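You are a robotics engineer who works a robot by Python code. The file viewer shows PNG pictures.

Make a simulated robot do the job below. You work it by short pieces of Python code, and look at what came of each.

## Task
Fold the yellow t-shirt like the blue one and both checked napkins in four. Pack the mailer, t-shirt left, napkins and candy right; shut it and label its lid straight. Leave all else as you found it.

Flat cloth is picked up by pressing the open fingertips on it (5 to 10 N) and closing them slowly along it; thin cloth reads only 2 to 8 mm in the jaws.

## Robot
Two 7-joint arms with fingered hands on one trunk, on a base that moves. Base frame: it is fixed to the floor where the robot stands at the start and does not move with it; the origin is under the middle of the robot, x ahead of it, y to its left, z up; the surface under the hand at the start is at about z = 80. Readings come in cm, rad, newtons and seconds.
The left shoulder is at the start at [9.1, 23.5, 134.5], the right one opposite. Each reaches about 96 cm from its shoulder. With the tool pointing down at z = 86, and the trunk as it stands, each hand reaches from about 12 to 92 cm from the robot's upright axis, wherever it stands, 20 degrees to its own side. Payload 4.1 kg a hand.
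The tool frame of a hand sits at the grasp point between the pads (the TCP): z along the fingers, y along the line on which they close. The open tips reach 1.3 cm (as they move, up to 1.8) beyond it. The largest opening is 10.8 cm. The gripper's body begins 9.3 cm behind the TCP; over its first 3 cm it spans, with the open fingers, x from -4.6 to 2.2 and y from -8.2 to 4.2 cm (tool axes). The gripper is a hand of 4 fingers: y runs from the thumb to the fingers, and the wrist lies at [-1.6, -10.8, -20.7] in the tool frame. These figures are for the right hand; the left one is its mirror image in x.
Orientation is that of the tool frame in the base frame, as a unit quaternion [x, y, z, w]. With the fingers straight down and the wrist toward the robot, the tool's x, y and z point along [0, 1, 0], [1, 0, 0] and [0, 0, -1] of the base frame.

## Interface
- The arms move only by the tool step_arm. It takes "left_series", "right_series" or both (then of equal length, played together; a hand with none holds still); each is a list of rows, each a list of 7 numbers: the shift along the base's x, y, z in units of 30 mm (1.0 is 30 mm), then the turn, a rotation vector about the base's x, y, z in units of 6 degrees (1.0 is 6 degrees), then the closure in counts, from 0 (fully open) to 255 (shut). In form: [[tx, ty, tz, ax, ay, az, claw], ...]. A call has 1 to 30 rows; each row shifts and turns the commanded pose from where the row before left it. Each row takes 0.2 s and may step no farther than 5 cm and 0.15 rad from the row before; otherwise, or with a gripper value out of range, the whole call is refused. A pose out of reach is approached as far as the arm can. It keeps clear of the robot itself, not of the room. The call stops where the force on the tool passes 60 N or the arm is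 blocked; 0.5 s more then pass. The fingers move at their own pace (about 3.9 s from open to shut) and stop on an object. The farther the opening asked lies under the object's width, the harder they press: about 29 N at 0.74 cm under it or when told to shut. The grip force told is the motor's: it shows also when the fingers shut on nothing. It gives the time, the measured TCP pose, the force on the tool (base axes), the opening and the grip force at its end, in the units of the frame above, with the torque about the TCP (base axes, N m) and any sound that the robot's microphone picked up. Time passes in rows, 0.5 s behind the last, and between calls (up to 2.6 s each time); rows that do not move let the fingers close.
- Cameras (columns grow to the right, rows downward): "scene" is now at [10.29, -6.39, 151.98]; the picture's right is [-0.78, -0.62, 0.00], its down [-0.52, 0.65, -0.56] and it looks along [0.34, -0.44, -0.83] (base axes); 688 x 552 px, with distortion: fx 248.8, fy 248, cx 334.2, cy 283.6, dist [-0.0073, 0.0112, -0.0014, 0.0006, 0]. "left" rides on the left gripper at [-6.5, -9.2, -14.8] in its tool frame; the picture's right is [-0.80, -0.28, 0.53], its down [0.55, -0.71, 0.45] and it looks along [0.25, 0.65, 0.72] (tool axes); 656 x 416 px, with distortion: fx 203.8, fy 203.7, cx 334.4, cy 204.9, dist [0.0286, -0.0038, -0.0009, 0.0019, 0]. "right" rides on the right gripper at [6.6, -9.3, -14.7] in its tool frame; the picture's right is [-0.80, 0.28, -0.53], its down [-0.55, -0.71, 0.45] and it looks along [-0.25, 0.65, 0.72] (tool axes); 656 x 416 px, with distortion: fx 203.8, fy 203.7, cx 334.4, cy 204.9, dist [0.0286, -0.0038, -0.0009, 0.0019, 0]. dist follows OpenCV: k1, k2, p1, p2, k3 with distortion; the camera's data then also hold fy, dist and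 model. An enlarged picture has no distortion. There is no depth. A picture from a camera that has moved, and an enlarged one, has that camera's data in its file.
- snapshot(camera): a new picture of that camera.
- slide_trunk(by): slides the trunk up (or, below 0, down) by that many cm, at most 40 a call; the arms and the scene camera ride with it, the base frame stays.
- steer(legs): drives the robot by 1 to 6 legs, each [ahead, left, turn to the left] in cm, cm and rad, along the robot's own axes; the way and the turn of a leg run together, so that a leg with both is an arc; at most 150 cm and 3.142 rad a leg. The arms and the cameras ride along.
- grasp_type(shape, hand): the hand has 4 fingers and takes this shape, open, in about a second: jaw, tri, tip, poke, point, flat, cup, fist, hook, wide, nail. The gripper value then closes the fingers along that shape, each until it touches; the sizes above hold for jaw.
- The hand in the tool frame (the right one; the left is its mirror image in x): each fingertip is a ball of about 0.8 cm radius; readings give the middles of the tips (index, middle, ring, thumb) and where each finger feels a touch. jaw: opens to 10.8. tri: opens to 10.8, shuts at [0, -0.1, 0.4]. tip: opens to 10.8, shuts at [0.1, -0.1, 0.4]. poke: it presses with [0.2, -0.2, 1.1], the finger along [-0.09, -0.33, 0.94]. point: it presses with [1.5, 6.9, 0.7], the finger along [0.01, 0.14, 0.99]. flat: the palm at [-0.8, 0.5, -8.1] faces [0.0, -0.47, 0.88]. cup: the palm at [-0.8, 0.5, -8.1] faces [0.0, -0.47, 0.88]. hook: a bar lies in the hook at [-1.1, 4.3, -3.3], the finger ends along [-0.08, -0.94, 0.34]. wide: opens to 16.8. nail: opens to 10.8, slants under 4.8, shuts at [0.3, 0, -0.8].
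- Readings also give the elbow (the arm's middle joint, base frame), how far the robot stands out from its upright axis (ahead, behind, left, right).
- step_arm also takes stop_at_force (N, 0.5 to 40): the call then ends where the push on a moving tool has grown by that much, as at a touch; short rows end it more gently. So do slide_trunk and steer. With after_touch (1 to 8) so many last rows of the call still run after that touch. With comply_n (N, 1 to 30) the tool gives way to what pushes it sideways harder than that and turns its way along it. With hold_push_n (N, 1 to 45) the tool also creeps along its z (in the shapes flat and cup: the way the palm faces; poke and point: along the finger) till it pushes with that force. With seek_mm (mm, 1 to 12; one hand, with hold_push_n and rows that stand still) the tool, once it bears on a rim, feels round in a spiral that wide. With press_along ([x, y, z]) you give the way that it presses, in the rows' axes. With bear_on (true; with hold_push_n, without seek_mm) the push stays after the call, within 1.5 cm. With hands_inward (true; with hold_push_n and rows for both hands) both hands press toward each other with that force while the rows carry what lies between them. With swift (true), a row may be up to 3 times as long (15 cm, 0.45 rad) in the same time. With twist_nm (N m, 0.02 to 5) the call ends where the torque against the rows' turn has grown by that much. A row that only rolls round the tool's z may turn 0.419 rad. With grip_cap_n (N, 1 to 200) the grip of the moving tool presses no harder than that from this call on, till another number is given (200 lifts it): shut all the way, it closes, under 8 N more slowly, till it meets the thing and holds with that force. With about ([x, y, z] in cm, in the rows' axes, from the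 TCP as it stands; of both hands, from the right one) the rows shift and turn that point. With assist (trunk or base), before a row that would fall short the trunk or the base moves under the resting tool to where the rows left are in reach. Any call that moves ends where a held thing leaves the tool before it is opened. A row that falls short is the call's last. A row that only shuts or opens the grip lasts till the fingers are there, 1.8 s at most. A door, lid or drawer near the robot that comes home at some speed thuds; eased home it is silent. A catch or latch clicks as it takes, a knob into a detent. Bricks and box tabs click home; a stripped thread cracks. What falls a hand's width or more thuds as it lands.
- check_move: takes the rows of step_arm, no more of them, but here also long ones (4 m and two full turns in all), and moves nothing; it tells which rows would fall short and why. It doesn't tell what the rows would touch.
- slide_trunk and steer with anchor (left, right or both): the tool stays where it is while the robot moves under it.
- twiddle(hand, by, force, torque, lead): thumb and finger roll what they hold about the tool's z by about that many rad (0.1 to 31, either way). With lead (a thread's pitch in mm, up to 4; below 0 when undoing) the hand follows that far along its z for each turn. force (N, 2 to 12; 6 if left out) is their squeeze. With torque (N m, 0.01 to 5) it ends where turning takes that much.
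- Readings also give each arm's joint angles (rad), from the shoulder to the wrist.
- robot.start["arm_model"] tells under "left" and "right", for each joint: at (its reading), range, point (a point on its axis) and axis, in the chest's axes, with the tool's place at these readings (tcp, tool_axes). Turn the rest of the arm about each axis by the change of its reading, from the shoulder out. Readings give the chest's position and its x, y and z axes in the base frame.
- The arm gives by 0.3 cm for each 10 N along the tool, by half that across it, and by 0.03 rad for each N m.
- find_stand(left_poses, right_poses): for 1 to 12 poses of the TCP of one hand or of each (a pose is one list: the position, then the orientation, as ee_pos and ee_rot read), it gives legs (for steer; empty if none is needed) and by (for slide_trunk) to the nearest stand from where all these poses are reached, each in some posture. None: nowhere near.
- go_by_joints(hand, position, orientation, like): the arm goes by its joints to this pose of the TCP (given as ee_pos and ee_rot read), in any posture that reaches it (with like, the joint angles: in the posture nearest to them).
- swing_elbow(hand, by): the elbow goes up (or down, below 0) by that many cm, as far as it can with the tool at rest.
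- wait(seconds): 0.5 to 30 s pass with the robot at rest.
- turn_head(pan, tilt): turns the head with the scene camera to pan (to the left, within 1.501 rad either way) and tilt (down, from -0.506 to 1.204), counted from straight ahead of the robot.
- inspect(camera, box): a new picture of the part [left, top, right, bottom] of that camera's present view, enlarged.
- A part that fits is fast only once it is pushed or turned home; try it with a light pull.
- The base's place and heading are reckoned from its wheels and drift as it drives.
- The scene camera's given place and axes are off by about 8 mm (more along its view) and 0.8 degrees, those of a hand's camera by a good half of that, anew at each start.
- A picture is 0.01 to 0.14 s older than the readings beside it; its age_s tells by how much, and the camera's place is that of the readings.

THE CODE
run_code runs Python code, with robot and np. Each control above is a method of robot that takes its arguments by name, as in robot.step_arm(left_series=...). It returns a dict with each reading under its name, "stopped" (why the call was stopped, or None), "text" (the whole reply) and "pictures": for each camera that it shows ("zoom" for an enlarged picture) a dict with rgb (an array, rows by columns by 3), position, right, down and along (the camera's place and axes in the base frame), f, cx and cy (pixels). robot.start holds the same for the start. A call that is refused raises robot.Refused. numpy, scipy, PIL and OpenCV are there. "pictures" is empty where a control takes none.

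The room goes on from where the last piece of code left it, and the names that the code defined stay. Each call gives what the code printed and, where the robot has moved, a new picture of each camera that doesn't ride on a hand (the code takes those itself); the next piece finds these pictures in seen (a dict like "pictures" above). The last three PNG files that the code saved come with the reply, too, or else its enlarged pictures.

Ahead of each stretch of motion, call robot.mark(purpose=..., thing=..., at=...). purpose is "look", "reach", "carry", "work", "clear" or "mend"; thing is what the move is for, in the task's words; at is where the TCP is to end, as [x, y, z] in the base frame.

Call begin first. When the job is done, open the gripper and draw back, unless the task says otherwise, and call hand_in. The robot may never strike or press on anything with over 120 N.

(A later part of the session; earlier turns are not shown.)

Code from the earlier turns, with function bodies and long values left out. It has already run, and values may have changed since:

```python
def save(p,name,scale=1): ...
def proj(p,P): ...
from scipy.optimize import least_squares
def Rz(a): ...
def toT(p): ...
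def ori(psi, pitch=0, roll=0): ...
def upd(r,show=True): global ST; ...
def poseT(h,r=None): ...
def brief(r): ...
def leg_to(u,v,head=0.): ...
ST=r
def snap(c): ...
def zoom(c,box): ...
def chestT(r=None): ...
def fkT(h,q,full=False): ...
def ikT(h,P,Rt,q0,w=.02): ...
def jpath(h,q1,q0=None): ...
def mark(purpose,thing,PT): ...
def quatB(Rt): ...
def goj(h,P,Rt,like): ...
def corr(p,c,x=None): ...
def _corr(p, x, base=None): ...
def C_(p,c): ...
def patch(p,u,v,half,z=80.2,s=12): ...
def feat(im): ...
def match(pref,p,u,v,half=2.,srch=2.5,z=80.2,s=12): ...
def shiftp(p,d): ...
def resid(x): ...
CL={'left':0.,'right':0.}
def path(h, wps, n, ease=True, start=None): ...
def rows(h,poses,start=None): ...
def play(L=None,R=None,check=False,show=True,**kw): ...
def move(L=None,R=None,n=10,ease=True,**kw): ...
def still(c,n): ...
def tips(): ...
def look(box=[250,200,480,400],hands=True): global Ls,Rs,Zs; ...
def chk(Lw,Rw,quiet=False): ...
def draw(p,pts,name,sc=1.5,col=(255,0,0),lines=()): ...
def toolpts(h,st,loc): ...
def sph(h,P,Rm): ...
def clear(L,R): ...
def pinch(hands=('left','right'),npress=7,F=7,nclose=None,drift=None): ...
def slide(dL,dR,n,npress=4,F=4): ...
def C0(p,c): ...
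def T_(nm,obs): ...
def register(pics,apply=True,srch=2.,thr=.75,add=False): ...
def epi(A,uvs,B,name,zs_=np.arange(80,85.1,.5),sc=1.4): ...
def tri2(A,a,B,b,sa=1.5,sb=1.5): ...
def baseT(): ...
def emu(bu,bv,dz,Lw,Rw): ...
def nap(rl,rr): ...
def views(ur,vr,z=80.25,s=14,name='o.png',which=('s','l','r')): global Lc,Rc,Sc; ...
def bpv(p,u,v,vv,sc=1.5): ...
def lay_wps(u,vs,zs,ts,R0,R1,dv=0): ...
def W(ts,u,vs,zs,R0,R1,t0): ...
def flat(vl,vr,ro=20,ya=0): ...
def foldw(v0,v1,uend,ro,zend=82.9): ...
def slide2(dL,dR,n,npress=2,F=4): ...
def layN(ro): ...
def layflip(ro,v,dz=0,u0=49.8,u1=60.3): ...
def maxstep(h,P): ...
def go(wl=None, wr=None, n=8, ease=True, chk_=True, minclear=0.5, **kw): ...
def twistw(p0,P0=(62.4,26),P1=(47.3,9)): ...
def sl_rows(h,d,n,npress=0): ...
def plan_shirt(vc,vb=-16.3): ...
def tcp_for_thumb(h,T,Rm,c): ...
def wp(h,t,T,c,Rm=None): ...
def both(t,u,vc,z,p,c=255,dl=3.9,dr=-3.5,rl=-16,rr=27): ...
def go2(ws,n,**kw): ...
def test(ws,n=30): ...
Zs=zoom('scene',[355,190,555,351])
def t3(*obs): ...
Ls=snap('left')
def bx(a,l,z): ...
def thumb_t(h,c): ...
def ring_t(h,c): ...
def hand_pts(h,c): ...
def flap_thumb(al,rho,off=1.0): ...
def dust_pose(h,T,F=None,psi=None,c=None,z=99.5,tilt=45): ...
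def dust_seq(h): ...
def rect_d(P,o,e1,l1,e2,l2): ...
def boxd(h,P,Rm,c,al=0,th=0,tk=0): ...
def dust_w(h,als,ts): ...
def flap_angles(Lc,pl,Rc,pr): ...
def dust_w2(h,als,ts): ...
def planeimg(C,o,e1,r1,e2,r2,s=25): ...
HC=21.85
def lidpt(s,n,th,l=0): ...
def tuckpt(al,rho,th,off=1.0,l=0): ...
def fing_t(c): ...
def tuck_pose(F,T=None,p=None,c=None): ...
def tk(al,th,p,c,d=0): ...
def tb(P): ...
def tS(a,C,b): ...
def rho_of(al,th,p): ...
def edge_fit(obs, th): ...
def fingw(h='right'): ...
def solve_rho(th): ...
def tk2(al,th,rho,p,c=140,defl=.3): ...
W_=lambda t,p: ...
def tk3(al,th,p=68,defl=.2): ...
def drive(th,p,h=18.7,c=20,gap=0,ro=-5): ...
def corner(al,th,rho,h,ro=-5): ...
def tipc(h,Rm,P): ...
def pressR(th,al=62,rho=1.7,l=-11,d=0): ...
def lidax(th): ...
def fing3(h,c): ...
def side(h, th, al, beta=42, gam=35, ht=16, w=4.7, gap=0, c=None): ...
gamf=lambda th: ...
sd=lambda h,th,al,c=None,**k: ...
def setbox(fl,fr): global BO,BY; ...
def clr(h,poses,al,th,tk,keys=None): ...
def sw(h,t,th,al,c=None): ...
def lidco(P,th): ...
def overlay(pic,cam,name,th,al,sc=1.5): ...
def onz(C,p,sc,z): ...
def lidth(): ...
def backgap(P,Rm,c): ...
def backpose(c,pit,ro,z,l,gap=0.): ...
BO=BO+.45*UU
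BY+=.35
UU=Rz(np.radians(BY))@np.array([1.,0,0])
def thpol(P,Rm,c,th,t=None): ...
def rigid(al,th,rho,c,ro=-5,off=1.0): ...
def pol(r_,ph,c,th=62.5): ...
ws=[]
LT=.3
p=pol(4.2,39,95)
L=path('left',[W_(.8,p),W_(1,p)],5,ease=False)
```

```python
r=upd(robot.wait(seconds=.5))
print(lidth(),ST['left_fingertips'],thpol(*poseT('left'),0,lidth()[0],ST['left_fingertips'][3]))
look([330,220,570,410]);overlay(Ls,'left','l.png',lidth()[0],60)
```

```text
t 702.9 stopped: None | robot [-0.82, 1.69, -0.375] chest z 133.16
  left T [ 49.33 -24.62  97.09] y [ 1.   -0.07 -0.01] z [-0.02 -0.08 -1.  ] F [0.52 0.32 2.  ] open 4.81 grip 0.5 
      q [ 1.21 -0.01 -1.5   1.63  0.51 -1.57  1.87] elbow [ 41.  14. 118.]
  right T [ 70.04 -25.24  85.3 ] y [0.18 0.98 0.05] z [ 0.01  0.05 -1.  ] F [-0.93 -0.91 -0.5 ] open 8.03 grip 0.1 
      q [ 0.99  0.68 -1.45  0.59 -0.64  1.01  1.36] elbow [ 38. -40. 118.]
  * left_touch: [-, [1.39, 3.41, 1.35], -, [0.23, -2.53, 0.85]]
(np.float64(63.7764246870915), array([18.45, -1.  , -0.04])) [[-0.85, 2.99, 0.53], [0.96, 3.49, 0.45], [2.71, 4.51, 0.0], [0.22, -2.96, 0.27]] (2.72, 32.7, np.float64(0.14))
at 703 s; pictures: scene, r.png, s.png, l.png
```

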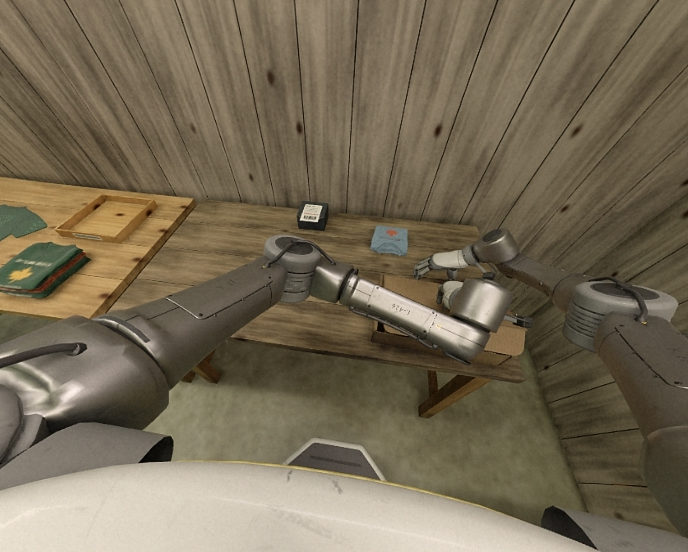

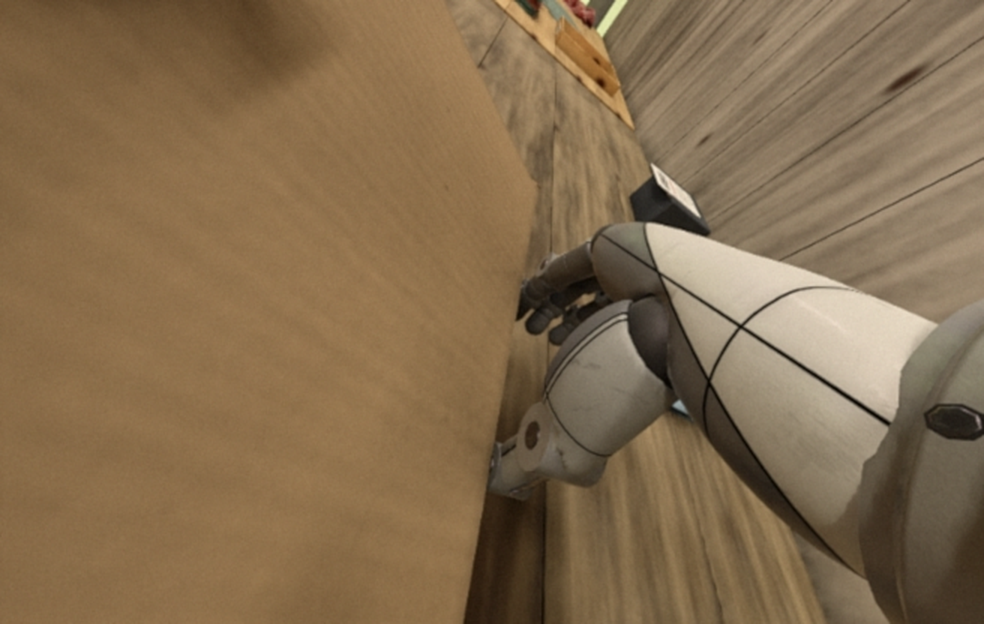

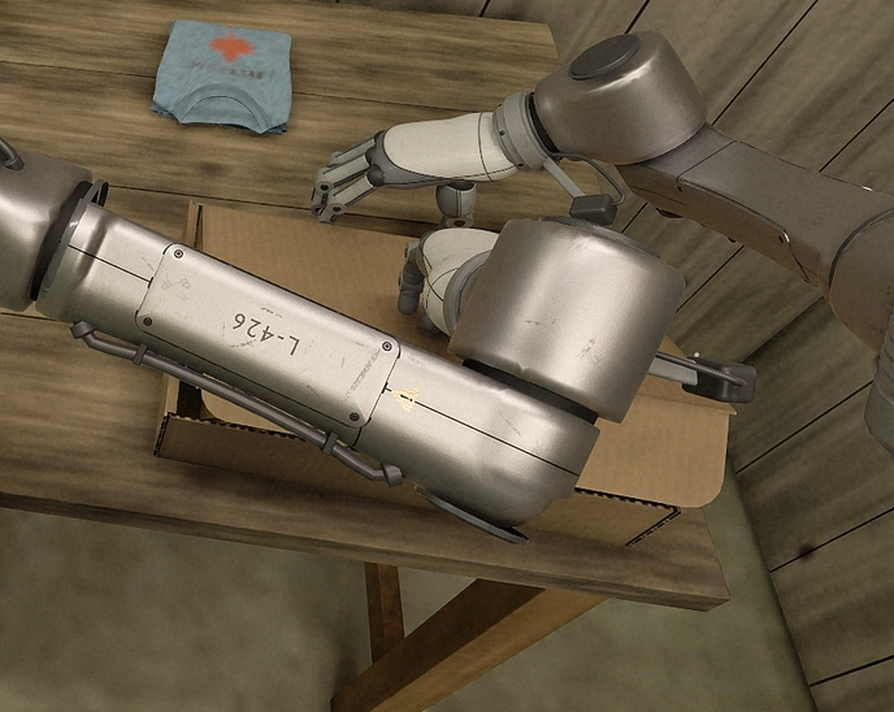

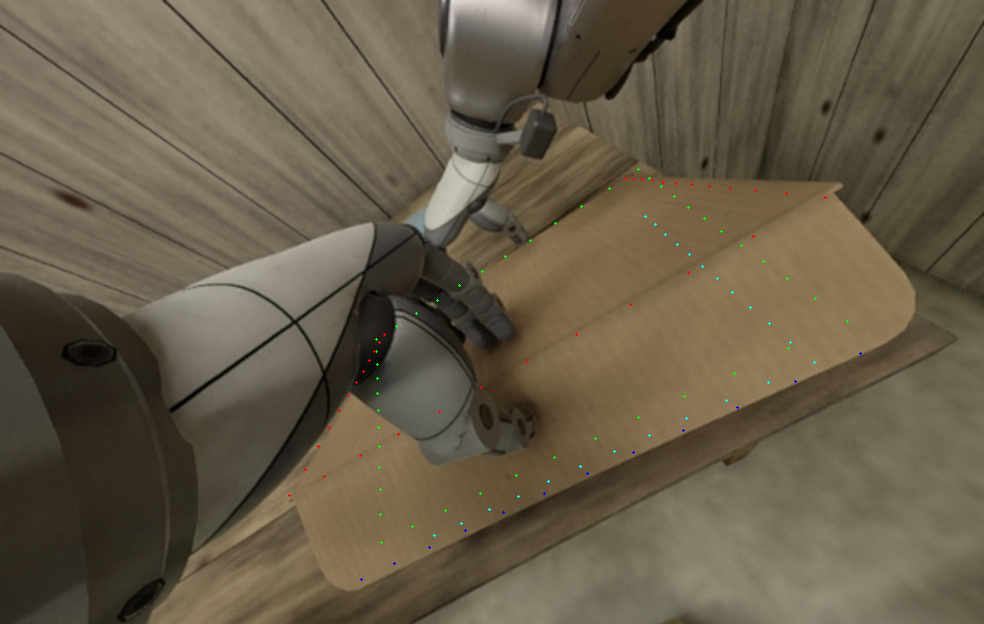

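```python
p=pol(4.3,41,82,63)
CL['left']=85
L=path('left',[W_(.75,p),W_(1,p)],4,ease=False)
r=play(L,None)
print(lidth(),ST['left_fingertips'],thpol(*poseT('left'),0,lidth()[0],ST['left_fingertips'][3]))
look([330,220,570,410]);overlay(Ls,'left','l.png',lidth()[0],60)
```

```text
t 704.2 stopped: None | robot [-0.82, 1.69, -0.375] chest z 133.16
  left T [ 49.49 -24.72  96.61] y [ 1.   -0.07 -0.01] z [-0.02 -0.09 -1.  ] F [-0.15 -0.17  1.8 ] open 7.59 grip 6.2 
      q [ 1.2  -0.01 -1.5   1.62  0.5  -1.56  1.87] elbow [ 41.  14. 118.]
  right T [ 70.04 -25.24  85.29] y [0.18 0.98 0.05] z [ 0.01  0.05 -1.  ] F [-1.13 -1.21 -0.3 ] open 8.03 grip 0.0 
      q [ 0.99  0.68 -1.45  0.59 -0.64  1.01  1.36] elbow [ 38. -40. 118.]
  * left_touch: [-, -, -, [0.65, -4.2, 0.99]]
  * left joints allow a turn about the tool's z of: [1.396, -0.698]
(np.float64(63.08584771958583), array([16.96, -1.  , -0.14])) [[-0.87, 4.44, 0.5], [0.96, 4.59, 0.46], [2.72, 4.31, 0.01], [0.52, -4.63, 0.27]] (4.45, 40.3, np.float64(0.35))
at 704 s; pictures: scene, r.png, s.png, l.png
```

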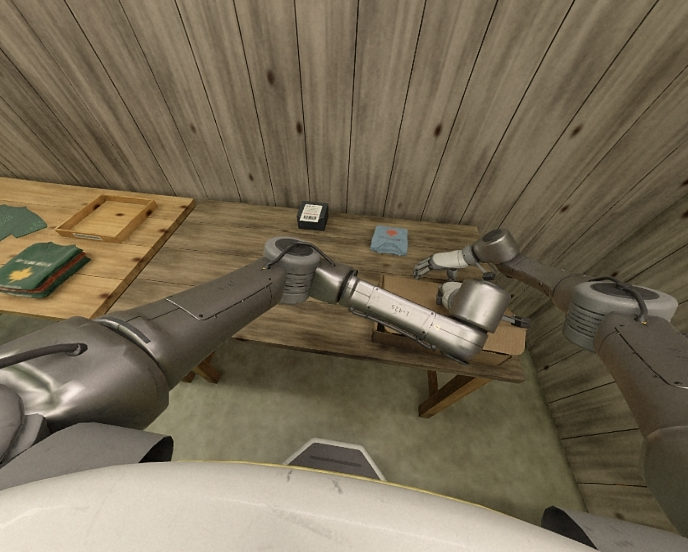

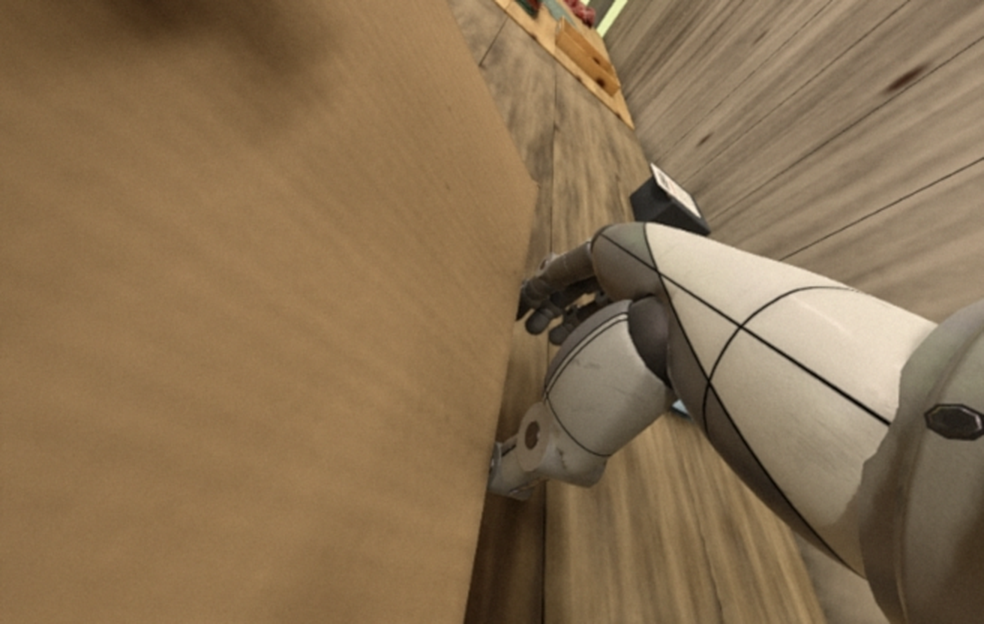

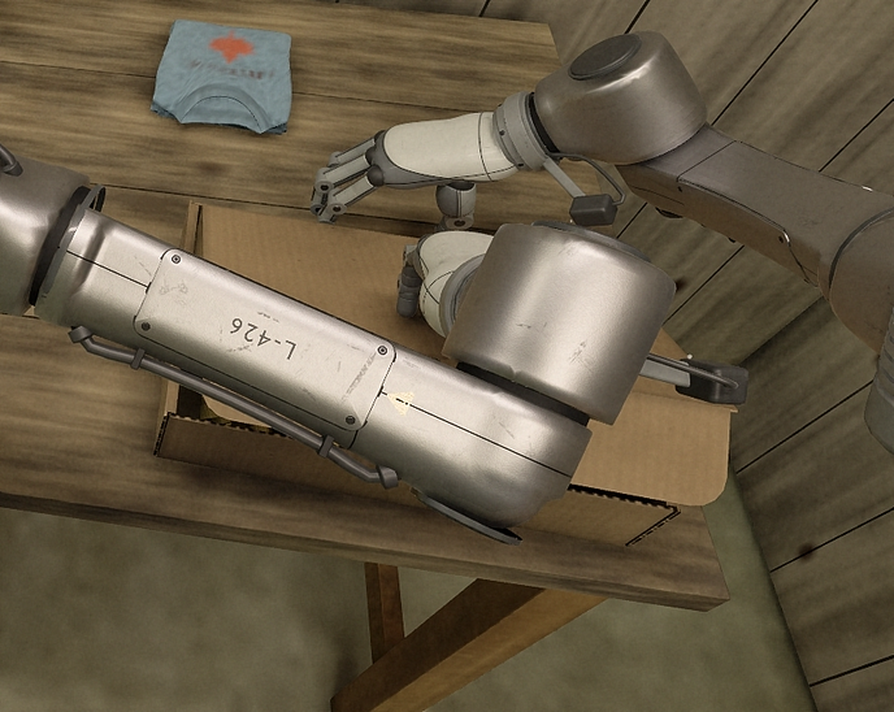

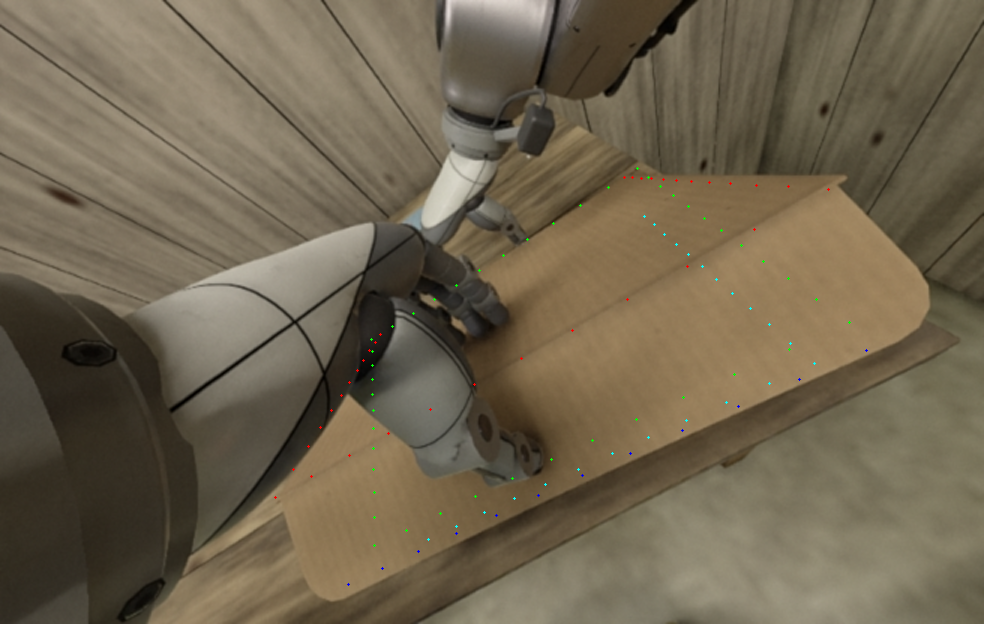

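```python
def rigid2(al,th,rho,tt,ff,ro=-5,off=1.0):
    T=tuckpt(al,rho,th,off,LT);mk=lambda p:ori(BY,p,ro);S,N,V=lidax(th);O=lidpt(0,0,th)
    p=least_squares(lambda x:[(T+mk(x[0])@(ff-tt)-O)@N+1.0],[15]).x[0]
    P=T-mk(p)@tt;return P,mk(p),CL['left'],p,(P+mk(p)@ff-O)@S
tt=np.array([.52,-4.63,.27]);ff=np.array([0,4.5,.45]);LT=.2
seq=[(70,63.5,4.2),(88,64.3,4.1),(106,65,4.0)]
ws=[W_(t,rigid2(*s_,tt,ff)) for t,s_ in zip((.3,.65,1),seq)]
print([np.round(rigid2(*s_,tt,ff)[3:],1) for s_ in seq])
mark('work','mailer tuck flap',ws[-1][1])
r=go(ws,None,11)
print(lidth(),ST['left_fingertips'],thpol(*poseT('left'),0,lidth()[0],ST['left_fingertips'][3]))
look([330,220,570,410]);overlay(Ls,'left','l.png',lidth()[0],104)
```

```text
[array([ 4.6, 16.3]), array([ 8.8, 15.4]), array([10. , 14.1])]
rows 11 clear 8.4
t 706.2 stopped: stopped in row 6 (left hand): the held thing left the tool; the commanded pose is now the measured one | robot [-0.82, 1.69, -0.375] chest z 133.16
  left T [ 50.27 -24.94  95.29] y [ 0.99 -0.07  0.11] z [ 0.1  -0.1  -0.99] F [-2.97 -1.73  3.1 ] open 7.46 grip 0.1 
      q [ 1.19 -0.02 -1.58  1.59  0.36 -1.55  1.93] elbow [ 40.  13. 117.]
  right T [ 70.03 -25.24  85.31] y [0.18 0.98 0.05] z [ 0.01  0.05 -1.  ] F [-0.78 -1.28 -0.3 ] open 8.03 grip 0.1 
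      q [ 0.99  0.68 -1.45  0.58 -0.64  1.02  1.36] elbow [ 38. -40. 118.]
  * left_touch: [-, -, -, [0.66, -4.22, 0.92]]
  * right_touch: [-, -, -, [0.65, -5.3, -2.31]]
  * left joints allow a turn about the tool's z of: [2.094, -0.698]
  * stopped in row 6 (left hand): the held thing left the tool; the commanded pose is now the measured one
(np.float64(64.17457724053172), array([15.97, -1.  , -0.3 ])) [[-0.81, 4.39, 0.43], [0.89, 4.46, 0.41], [2.72, 4.31, 0.01], [0.5, -4.77, 0.26]] (4.27, 62.5, np.float64(0.16))
at 706 s; pictures: scene, r.png, s.png, l.png
```

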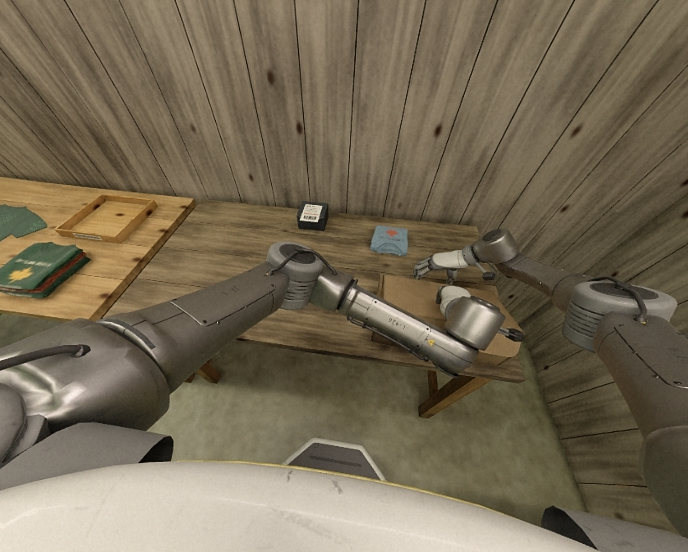

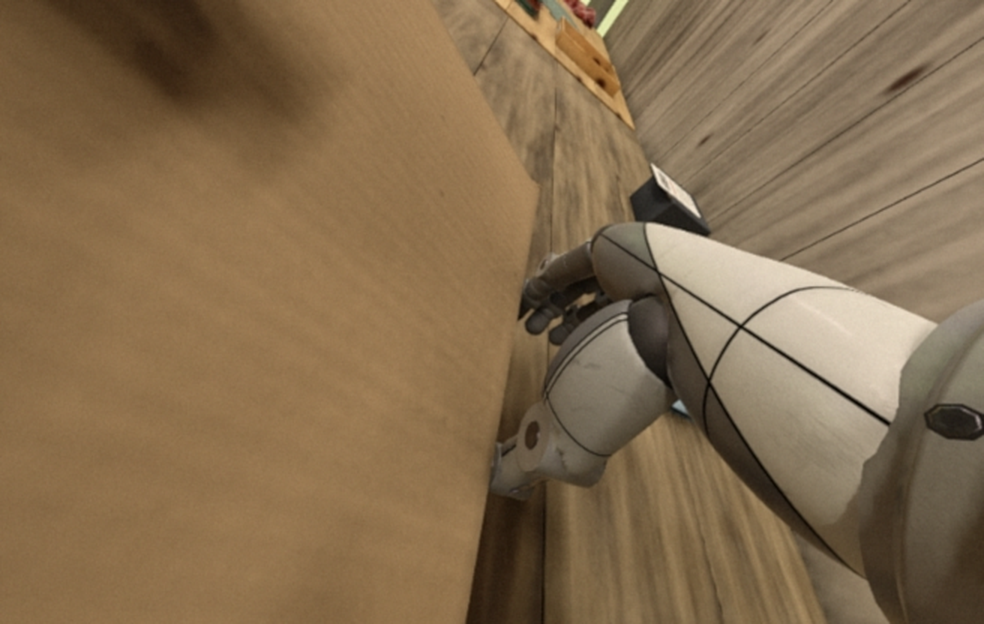

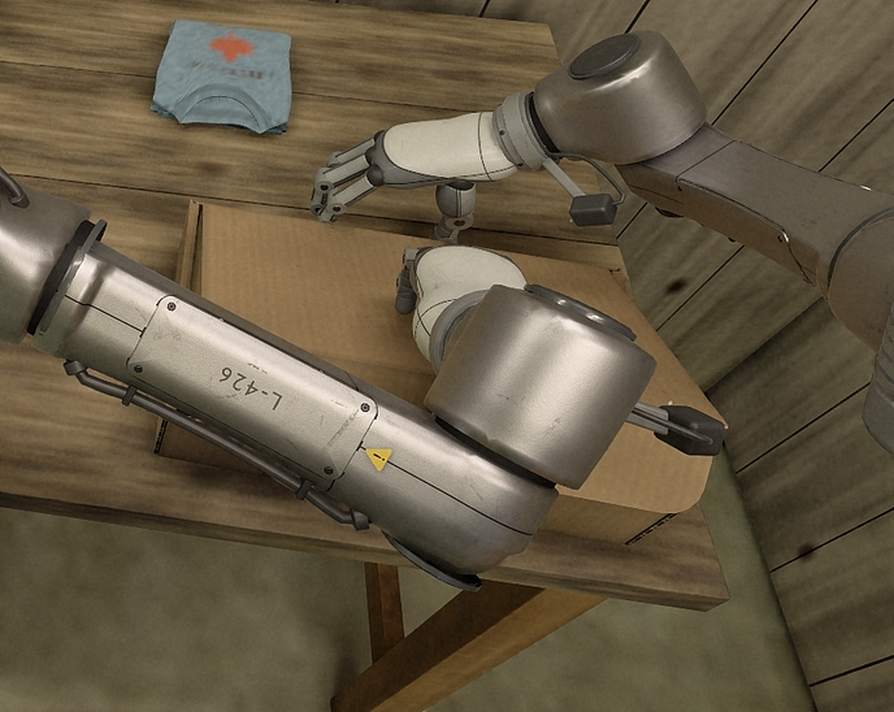

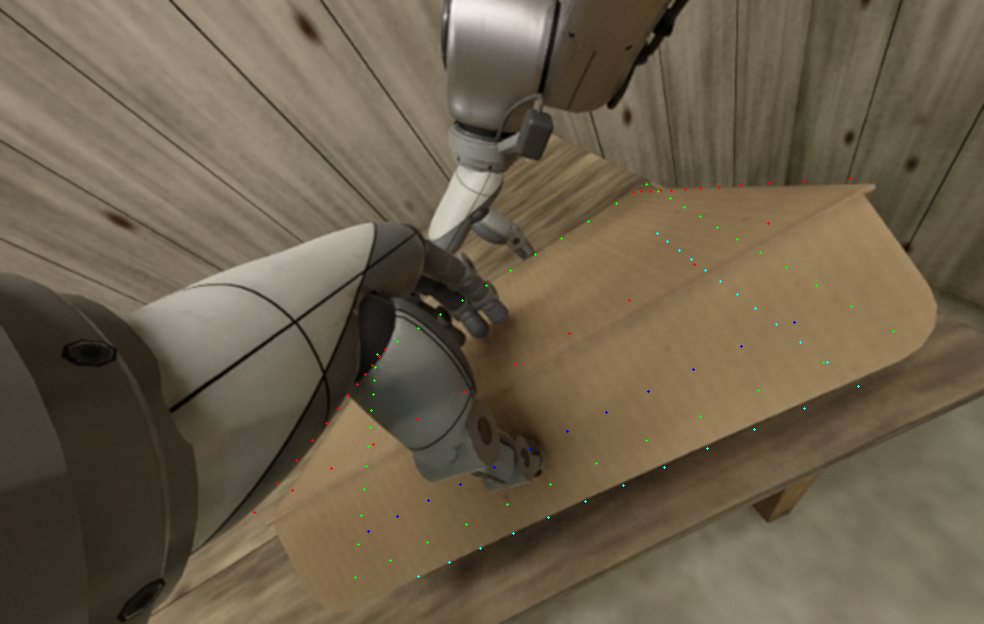

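```python
def lidfit(obs_c,obs_e,x0=(66,70,0)):
    # obs_c: (cam,px,scale,l) crease corners; obs_e: (cam,px,scale) free edge points; unknown theta, alpha, shift along a
    def f(x):
        out=[];d_=x[2]*UU
        for C,p,sc,l in obs_c: out+=list((proj(C,[lidpt(HC+.15,0,x[0],l)+d_])[0]+.5)*sc-.5-np.array(p))
        for C,p,sc in obs_e:
            uv=(proj(C,[tuckpt(x[1],6.8,x[0],0,l)+d_ for l in(-14,14)])+.5)*sc-.5;d=uv[1]-uv[0];d/=np.linalg.norm(d);e=np.array(p)-uv[0]
            out.append(d[0]*e[1]-d[1]*e[0])
        out.append(x[2]*5)
        return out
    s=least_squares(f,x0);return np.round(s.x,2),np.round(s.fun,1)
Lc=C_(Ls,'left');Sc=C_(Zs,'scene')
x,res=lidfit([(Lc,(874,186),1.5,-17.57),(Lc,(268,521),1.5,17.57)],[(Lc,(700,447),1.5),(Sc,(620,503),1.3)]);print(x,res)
print(thpol(*poseT('left'),0,x[0],ST['left_fingertips'][3]),tb(tuckpt(x[1],6.8,x[0],0)))
save(Ls,'l.png',1.5)
```

```text
[65.49 72.62 -0.34] [ -8.    6.  -11.6   4.3  -0.5   1.7  -1.7]
(3.83, 57.7, np.float64(0.16)) [-24.27   0.     4.  ]
at 706 s; pictures: l.png
```

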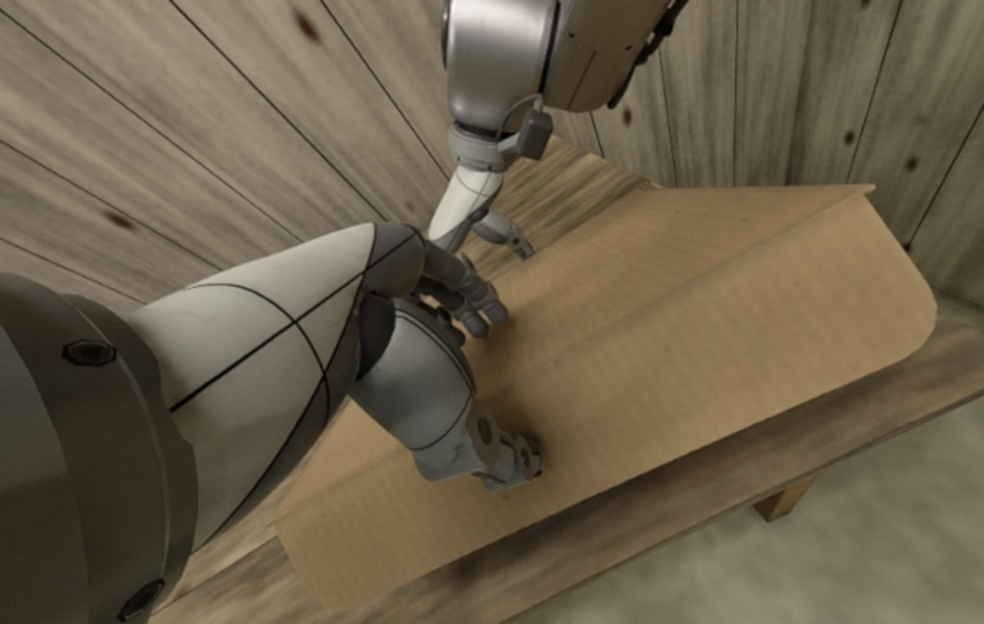

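```python
tt=np.array([.5,-4.8,.26]);ff=np.array([0,4.42,.42])
seq=[(89,64.5,4.0),(106,65,3.9)]
ws=[W_(t,rigid2(*s_,tt,ff)) for t,s_ in zip((.5,1),seq)]
r=go(ws,None,7)
print(lidth(),ST['left_fingertips'],thpol(*poseT('left'),0,lidth()[0],ST['left_fingertips'][3]))
look([330,220,570,410])
```

```text
rows 7 clear 8.2
t 708.1 stopped: None | robot [-0.82, 1.69, -0.375] chest z 133.16
  left T [ 51.7  -25.    94.16] y [ 0.99 -0.07  0.15] z [ 0.14 -0.1  -0.99] F [-9.01  2.32  3.7 ] open 7.41 grip 0.1 
      q [ 1.18 -0.03 -1.61  1.53  0.31 -1.5   1.93] elbow [ 40.  13. 117.]
  right T [ 70.11 -25.21  85.35] y [0.18 0.98 0.05] z [ 0.    0.05 -1.  ] F [ 4.25 -1.2  -1.1 ] open 8.09 grip 0.1 
      q [ 0.99  0.68 -1.45  0.57 -0.63  1.02  1.36] elbow [ 38. -40. 118.]
  * left_touch: [-, -, -, [0.49, -4.04, 0.52]]
  * right_touch: [[1.67, 5.12, -1.61], -, -, [0.51, -5.27, -2.31]]
  * left joints allow a turn about the tool's z of: [2.269, -0.698]
(np.float64(65.12056054528607), array([14.26, -1.  , -0.27])) [[-0.81, 4.39, 0.43], [0.89, 4.46, 0.41], [2.72, 4.31, 0.01], [0.5, -4.77, 0.26]] (3.97, 88.0, np.float64(0.23))
at 708 s; pictures: scene, l.png, r.png, s.png
```

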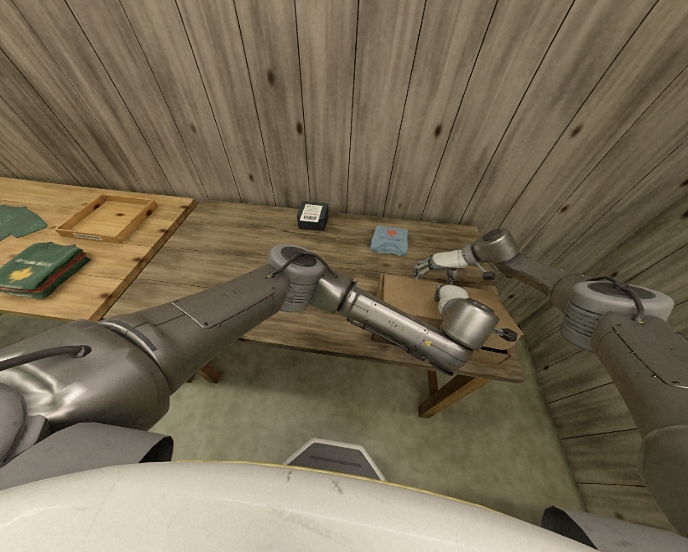

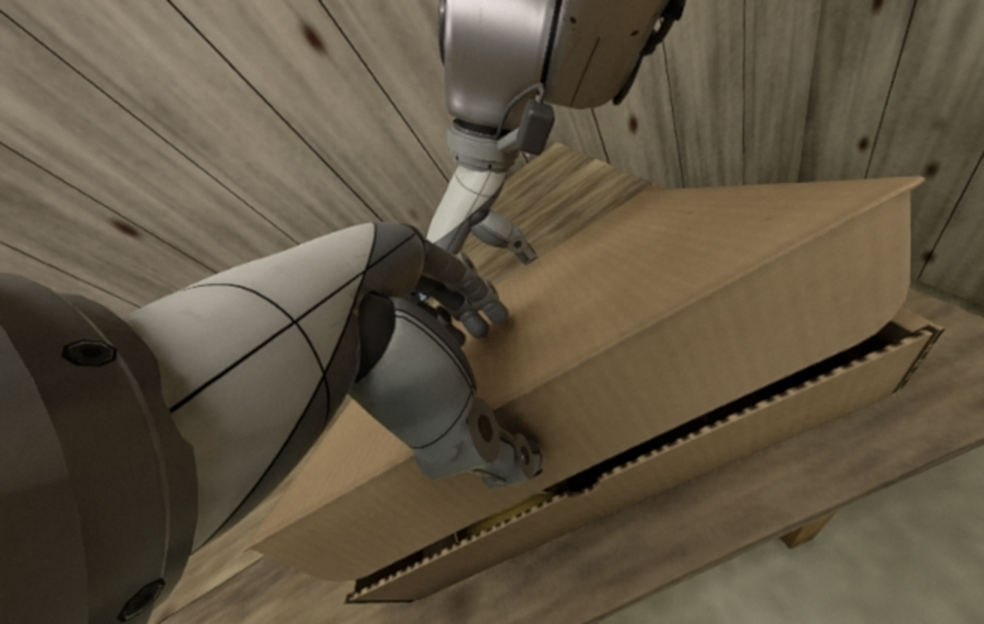

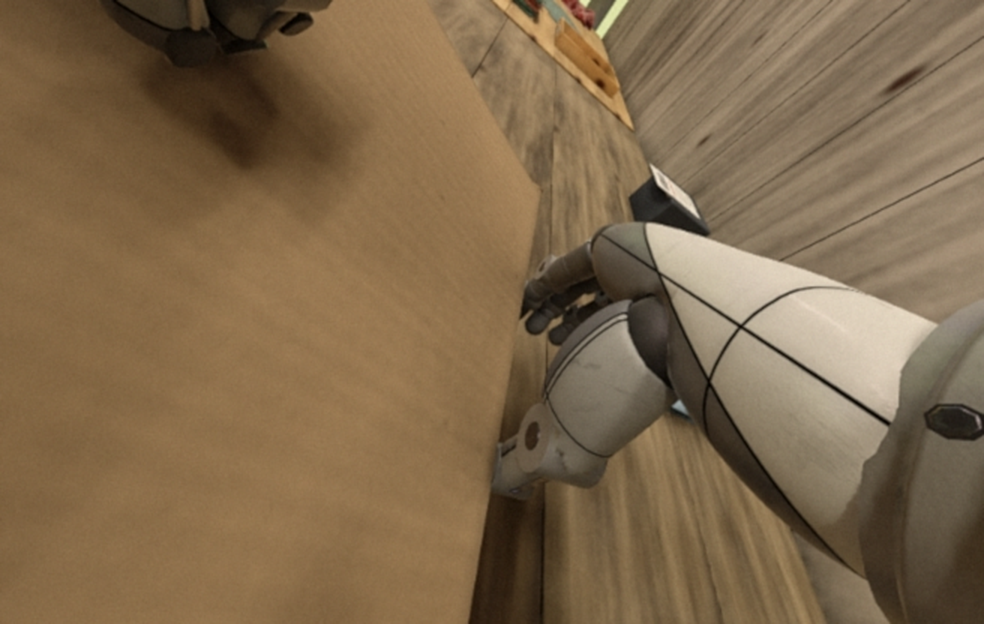

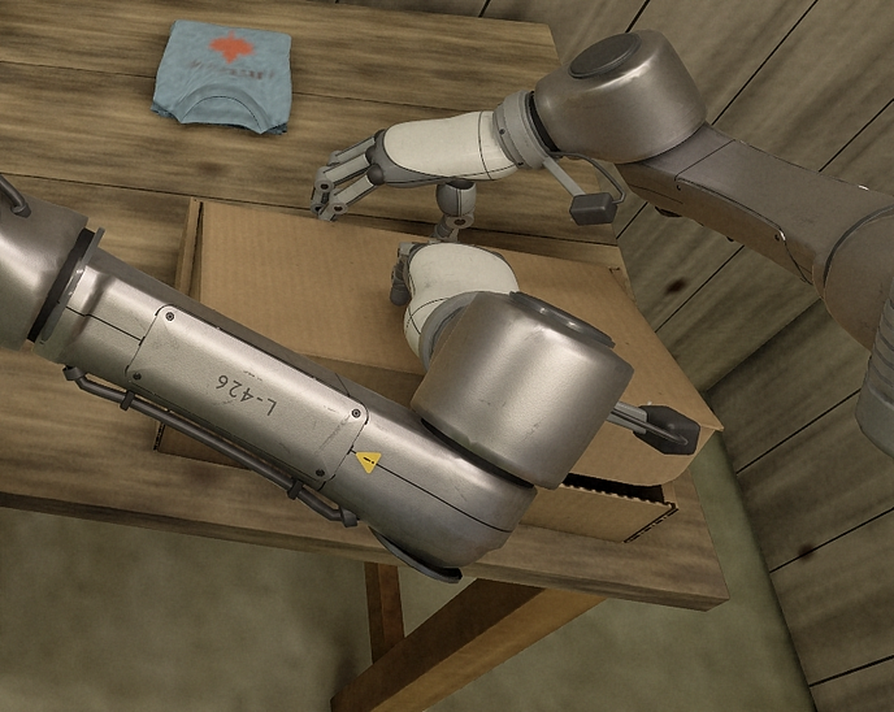

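```python
Lc=C_(Ls,'left');Sc=C_(Zs,'scene')
Pfr,e=tri2(Lc,(944,328),Sc,(679,509),1.5,1.3);print(tb(Pfr),e,tb(onz(Lc,(944,328),1.5,87.4)))
Pfl=onz(Lc,(346,601),1.5,87.4);print(tb(Pfl))
print('notch',tb(onz(Lc,(549,494),1.5,87.4)),tb(onz(Lc,(597,477),1.5,87.4)))
Pc,e=tri2(Lc,(922,178),Sc,(724,428),1.5,1.3);print('crease right',tb(Pc),e)
x,res=lidfit([(Lc,(922,178),1.5,-17.57),(Sc,(724,428),1.3,-17.57),(Lc,(245,549),1.5,17.57)],[(Lc,(700,414),1.5),(Sc,(620,481),1.3)],(66,100,0));print(x,res)
print(thpol(*poseT('left'),0,x[0],ST['left_fingertips'][3]),tb(tuckpt(x[1],6.8,x[0],0)))
P,Rm=poseT('left');print([tb(P+Rm@np.array(x_)) for x_ in ST['left_fingertips']])
```

```text
[-21.98 -19.19   0.3 ] [0.03 0.03] [-21.85 -19.5   -0.1 ]
[-22.07  18.37  -0.1 ]
notch [-21.49   1.66  -0.1 ] [-21.73  -1.55  -0.1 ]
crease right [-20.   -17.94   8.66] [0.05 0.05]
[66.55 99.79 -0.15] [ -6.1   4.9  -4.5   1.5 -12.2   3.1   0.2  -0.4  -0.8]
(3.43, 86.2, np.float64(0.23)) [-21.5    0.     2.09]
[array([-12.41,  -1.11,   6.96]), array([-12.32,   0.58,   6.85]), array([-12.5 ,   2.44,   7.07]), array([-21.47,   0.23,   5.65])]
at 708 s; pictures: none, as the robot has not moved
```

```python
seq=[(110,67.5,3.35),(109.5,72.5,3.35),(104,77.5,3.35)]
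ws=[W_(t,rigid2(*s_,tt,ff)) for t,s_ in zip((.3,.65,1),seq)]
print([np.round(rigid2(*s_,tt,ff)[3:],1) for s_ in seq],[tb(w[1]+w[2]@tt) for w in ws],[tb(tuckpt(s_[0]-3,6.8,s_[1],0)) for s_ in seq])
mark('work','mailer lid',ws[-1][1])
r=go(ws,None,11)
print(lidth(),ST['left_fingertips'],thpol(*poseT('left'),0,lidth()[0],ST['left_fingertips'][3]))
look([330,220,570,410])
```

```text
[array([ 7.4, 13.6]), array([12.4, 13.6]), array([17.4, 14. ])] [array([-21.18,   0.2 ,   5.06]), array([-21.57,   0.2 ,   3.19]), array([-22.09,   0.2 ,   1.35])] [array([-20.69,  -0.  ,   1.59]), array([-20.81,  -0.  ,  -0.23]), array([-21.36,  -0.  ,  -2.07])]
rows 11 clear 8.2
t 710.9 stopped: None | robot [-0.82, 1.69, -0.375] chest z 133.21
  left T [ 50.89 -24.97  90.51] y [ 0.95 -0.07  0.3 ] z [ 0.29 -0.11 -0.95] F [-7.21  1.85  3.5 ] open 6.92 grip 0.1 
      q [ 1.15 -0.07 -1.78  1.47  0.14 -1.5   2.08] elbow [ 39.  12. 115.]
  right T [ 70.19 -25.26  85.33] y [0.18 0.98 0.05] z [ 0.    0.05 -1.  ] F [ 6.48 -2.47 -1.4 ] open 7.75 grip 0.0 
      q [ 0.99  0.67 -1.45  0.56 -0.63  1.03  1.36] elbow [ 38. -40. 118.]
  * left_touch: [-, -, -, [0.43, -3.66, 0.36]]
  * right_touch: [[1.65, 5.1, -1.53], -, -, [0.37, -5.41, -2.35]]
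  * left joints allow a turn about the tool's z of: [2.618, -0.524]
(np.float64(77.76341711180545), array([13.94, -1.  , -0.31])) [[-0.81, 4.39, 0.43], [0.89, 4.46, 0.41], [2.72, 4.31, 0.01], [0.41, -4.27, 0.22]] (3.17, 94.9, np.float64(0.11))
at 711 s; pictures: scene, l.png, r.png, s.png
```

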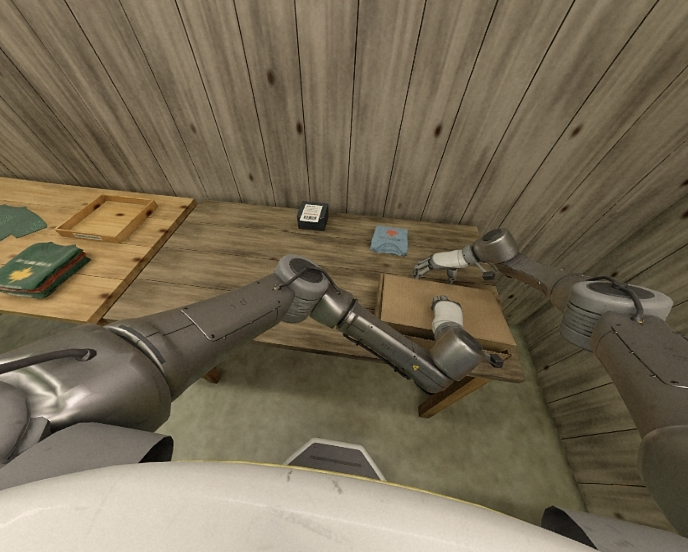

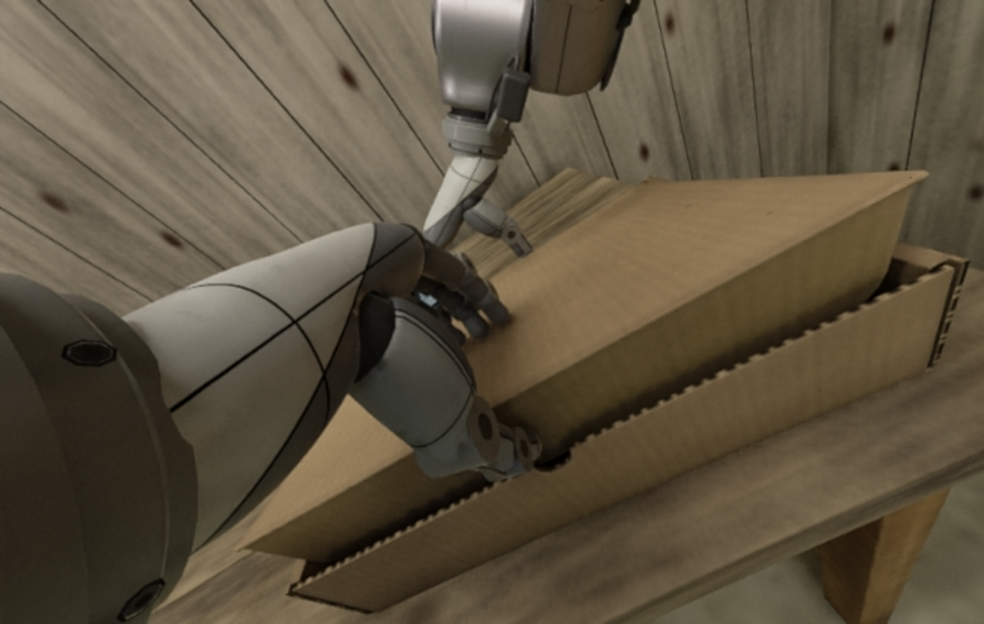

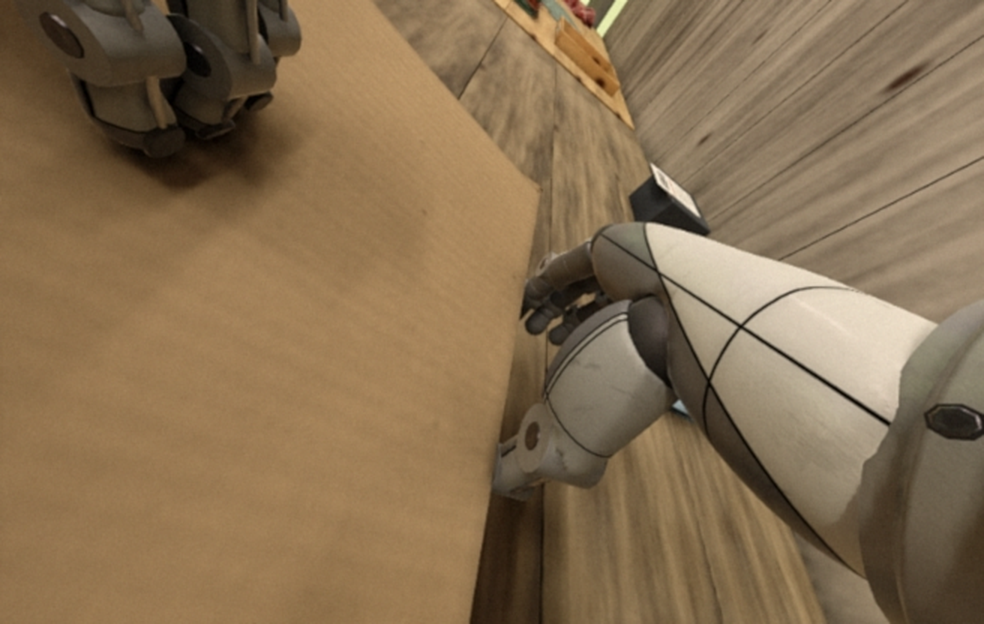

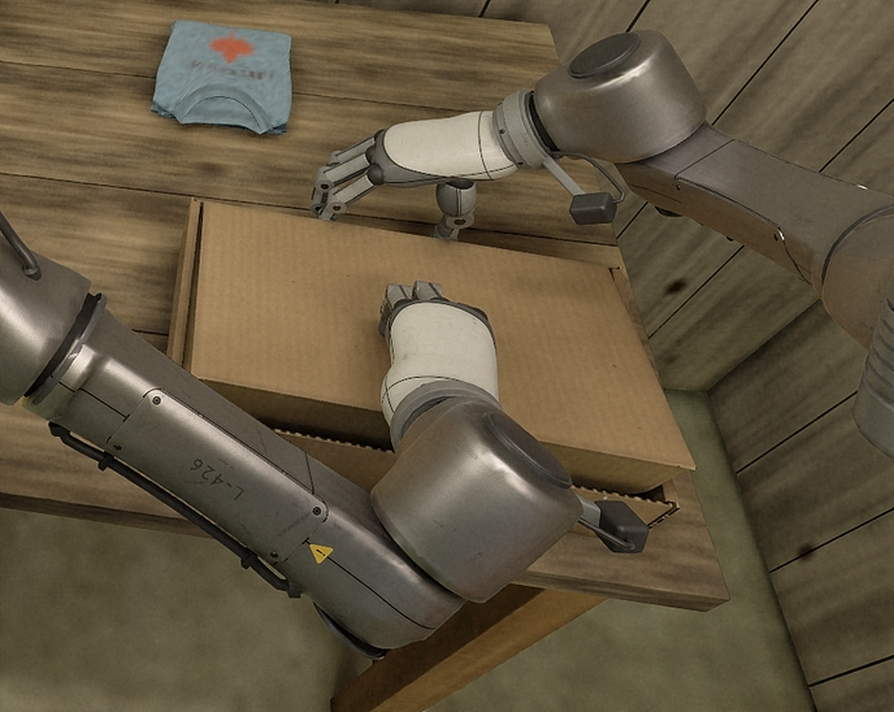

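```python
LT=-.2
ws=[W_(.18,drive(78.8,14,14.4,72)),W_(.42,drive(79.8,7,15.3,58)),W_(.7,drive(83,2,16.2,50)),W_(1,drive(87.5,-2,16.5,50))]
print([tb(w[1]+w[2]@thumb_t('left',w[3])) for w in ws])
mark('work','mailer lid',ws[-1][1])
r=go(ws,None,12)
print(lidth(),ST['left_fingertips'])
look([330,220,570,410])
```

```text
[array([-22.8 ,   0.33,   1.61]), array([-24.52,   0.38,   2.56]), array([-25.98,   0.4 ,   2.68]), array([-26.46,   0.4 ,   2.14])]
rows 12 clear 10.4
t 713.8 stopped: None | robot [-0.82, 1.69, -0.375] chest z 133.1
  left T [ 47.48 -24.49  89.83] y [ 1.   -0.07 -0.02] z [-0.03 -0.08 -1.  ] F [0.13 1.56 6.  ] open 8.32 grip 0.1 
      q [ 1.21 -0.03 -1.69  1.55  0.5  -1.44  2.02] elbow [ 40.  13. 118.]
  right T [ 70.03 -25.23  85.31] y [0.18 0.98 0.05] z [ 0.01  0.05 -1.  ] F [-1.19 -1.34 -0.3 ] open 8.4 grip 0.1 
      q [ 0.99  0.68 -1.45  0.59 -0.64  1.01  1.36] elbow [ 38. -40. 118.]
  * left_touch: [-, [1.37, 4.97, 1.29], -, -]
  * left joints allow a turn about the tool's z of: [2.269, -0.698]
(np.float64(87.25527671582674), array([16.31, -1.  ,  0.07])) [[-0.78, 4.99, 0.43], [1.03, 4.95, 0.42], [2.74, 5.27, -0.02], [0.57, -5.08, 0.24]]
at 714 s; pictures: scene, l.png, r.png, s.png
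```

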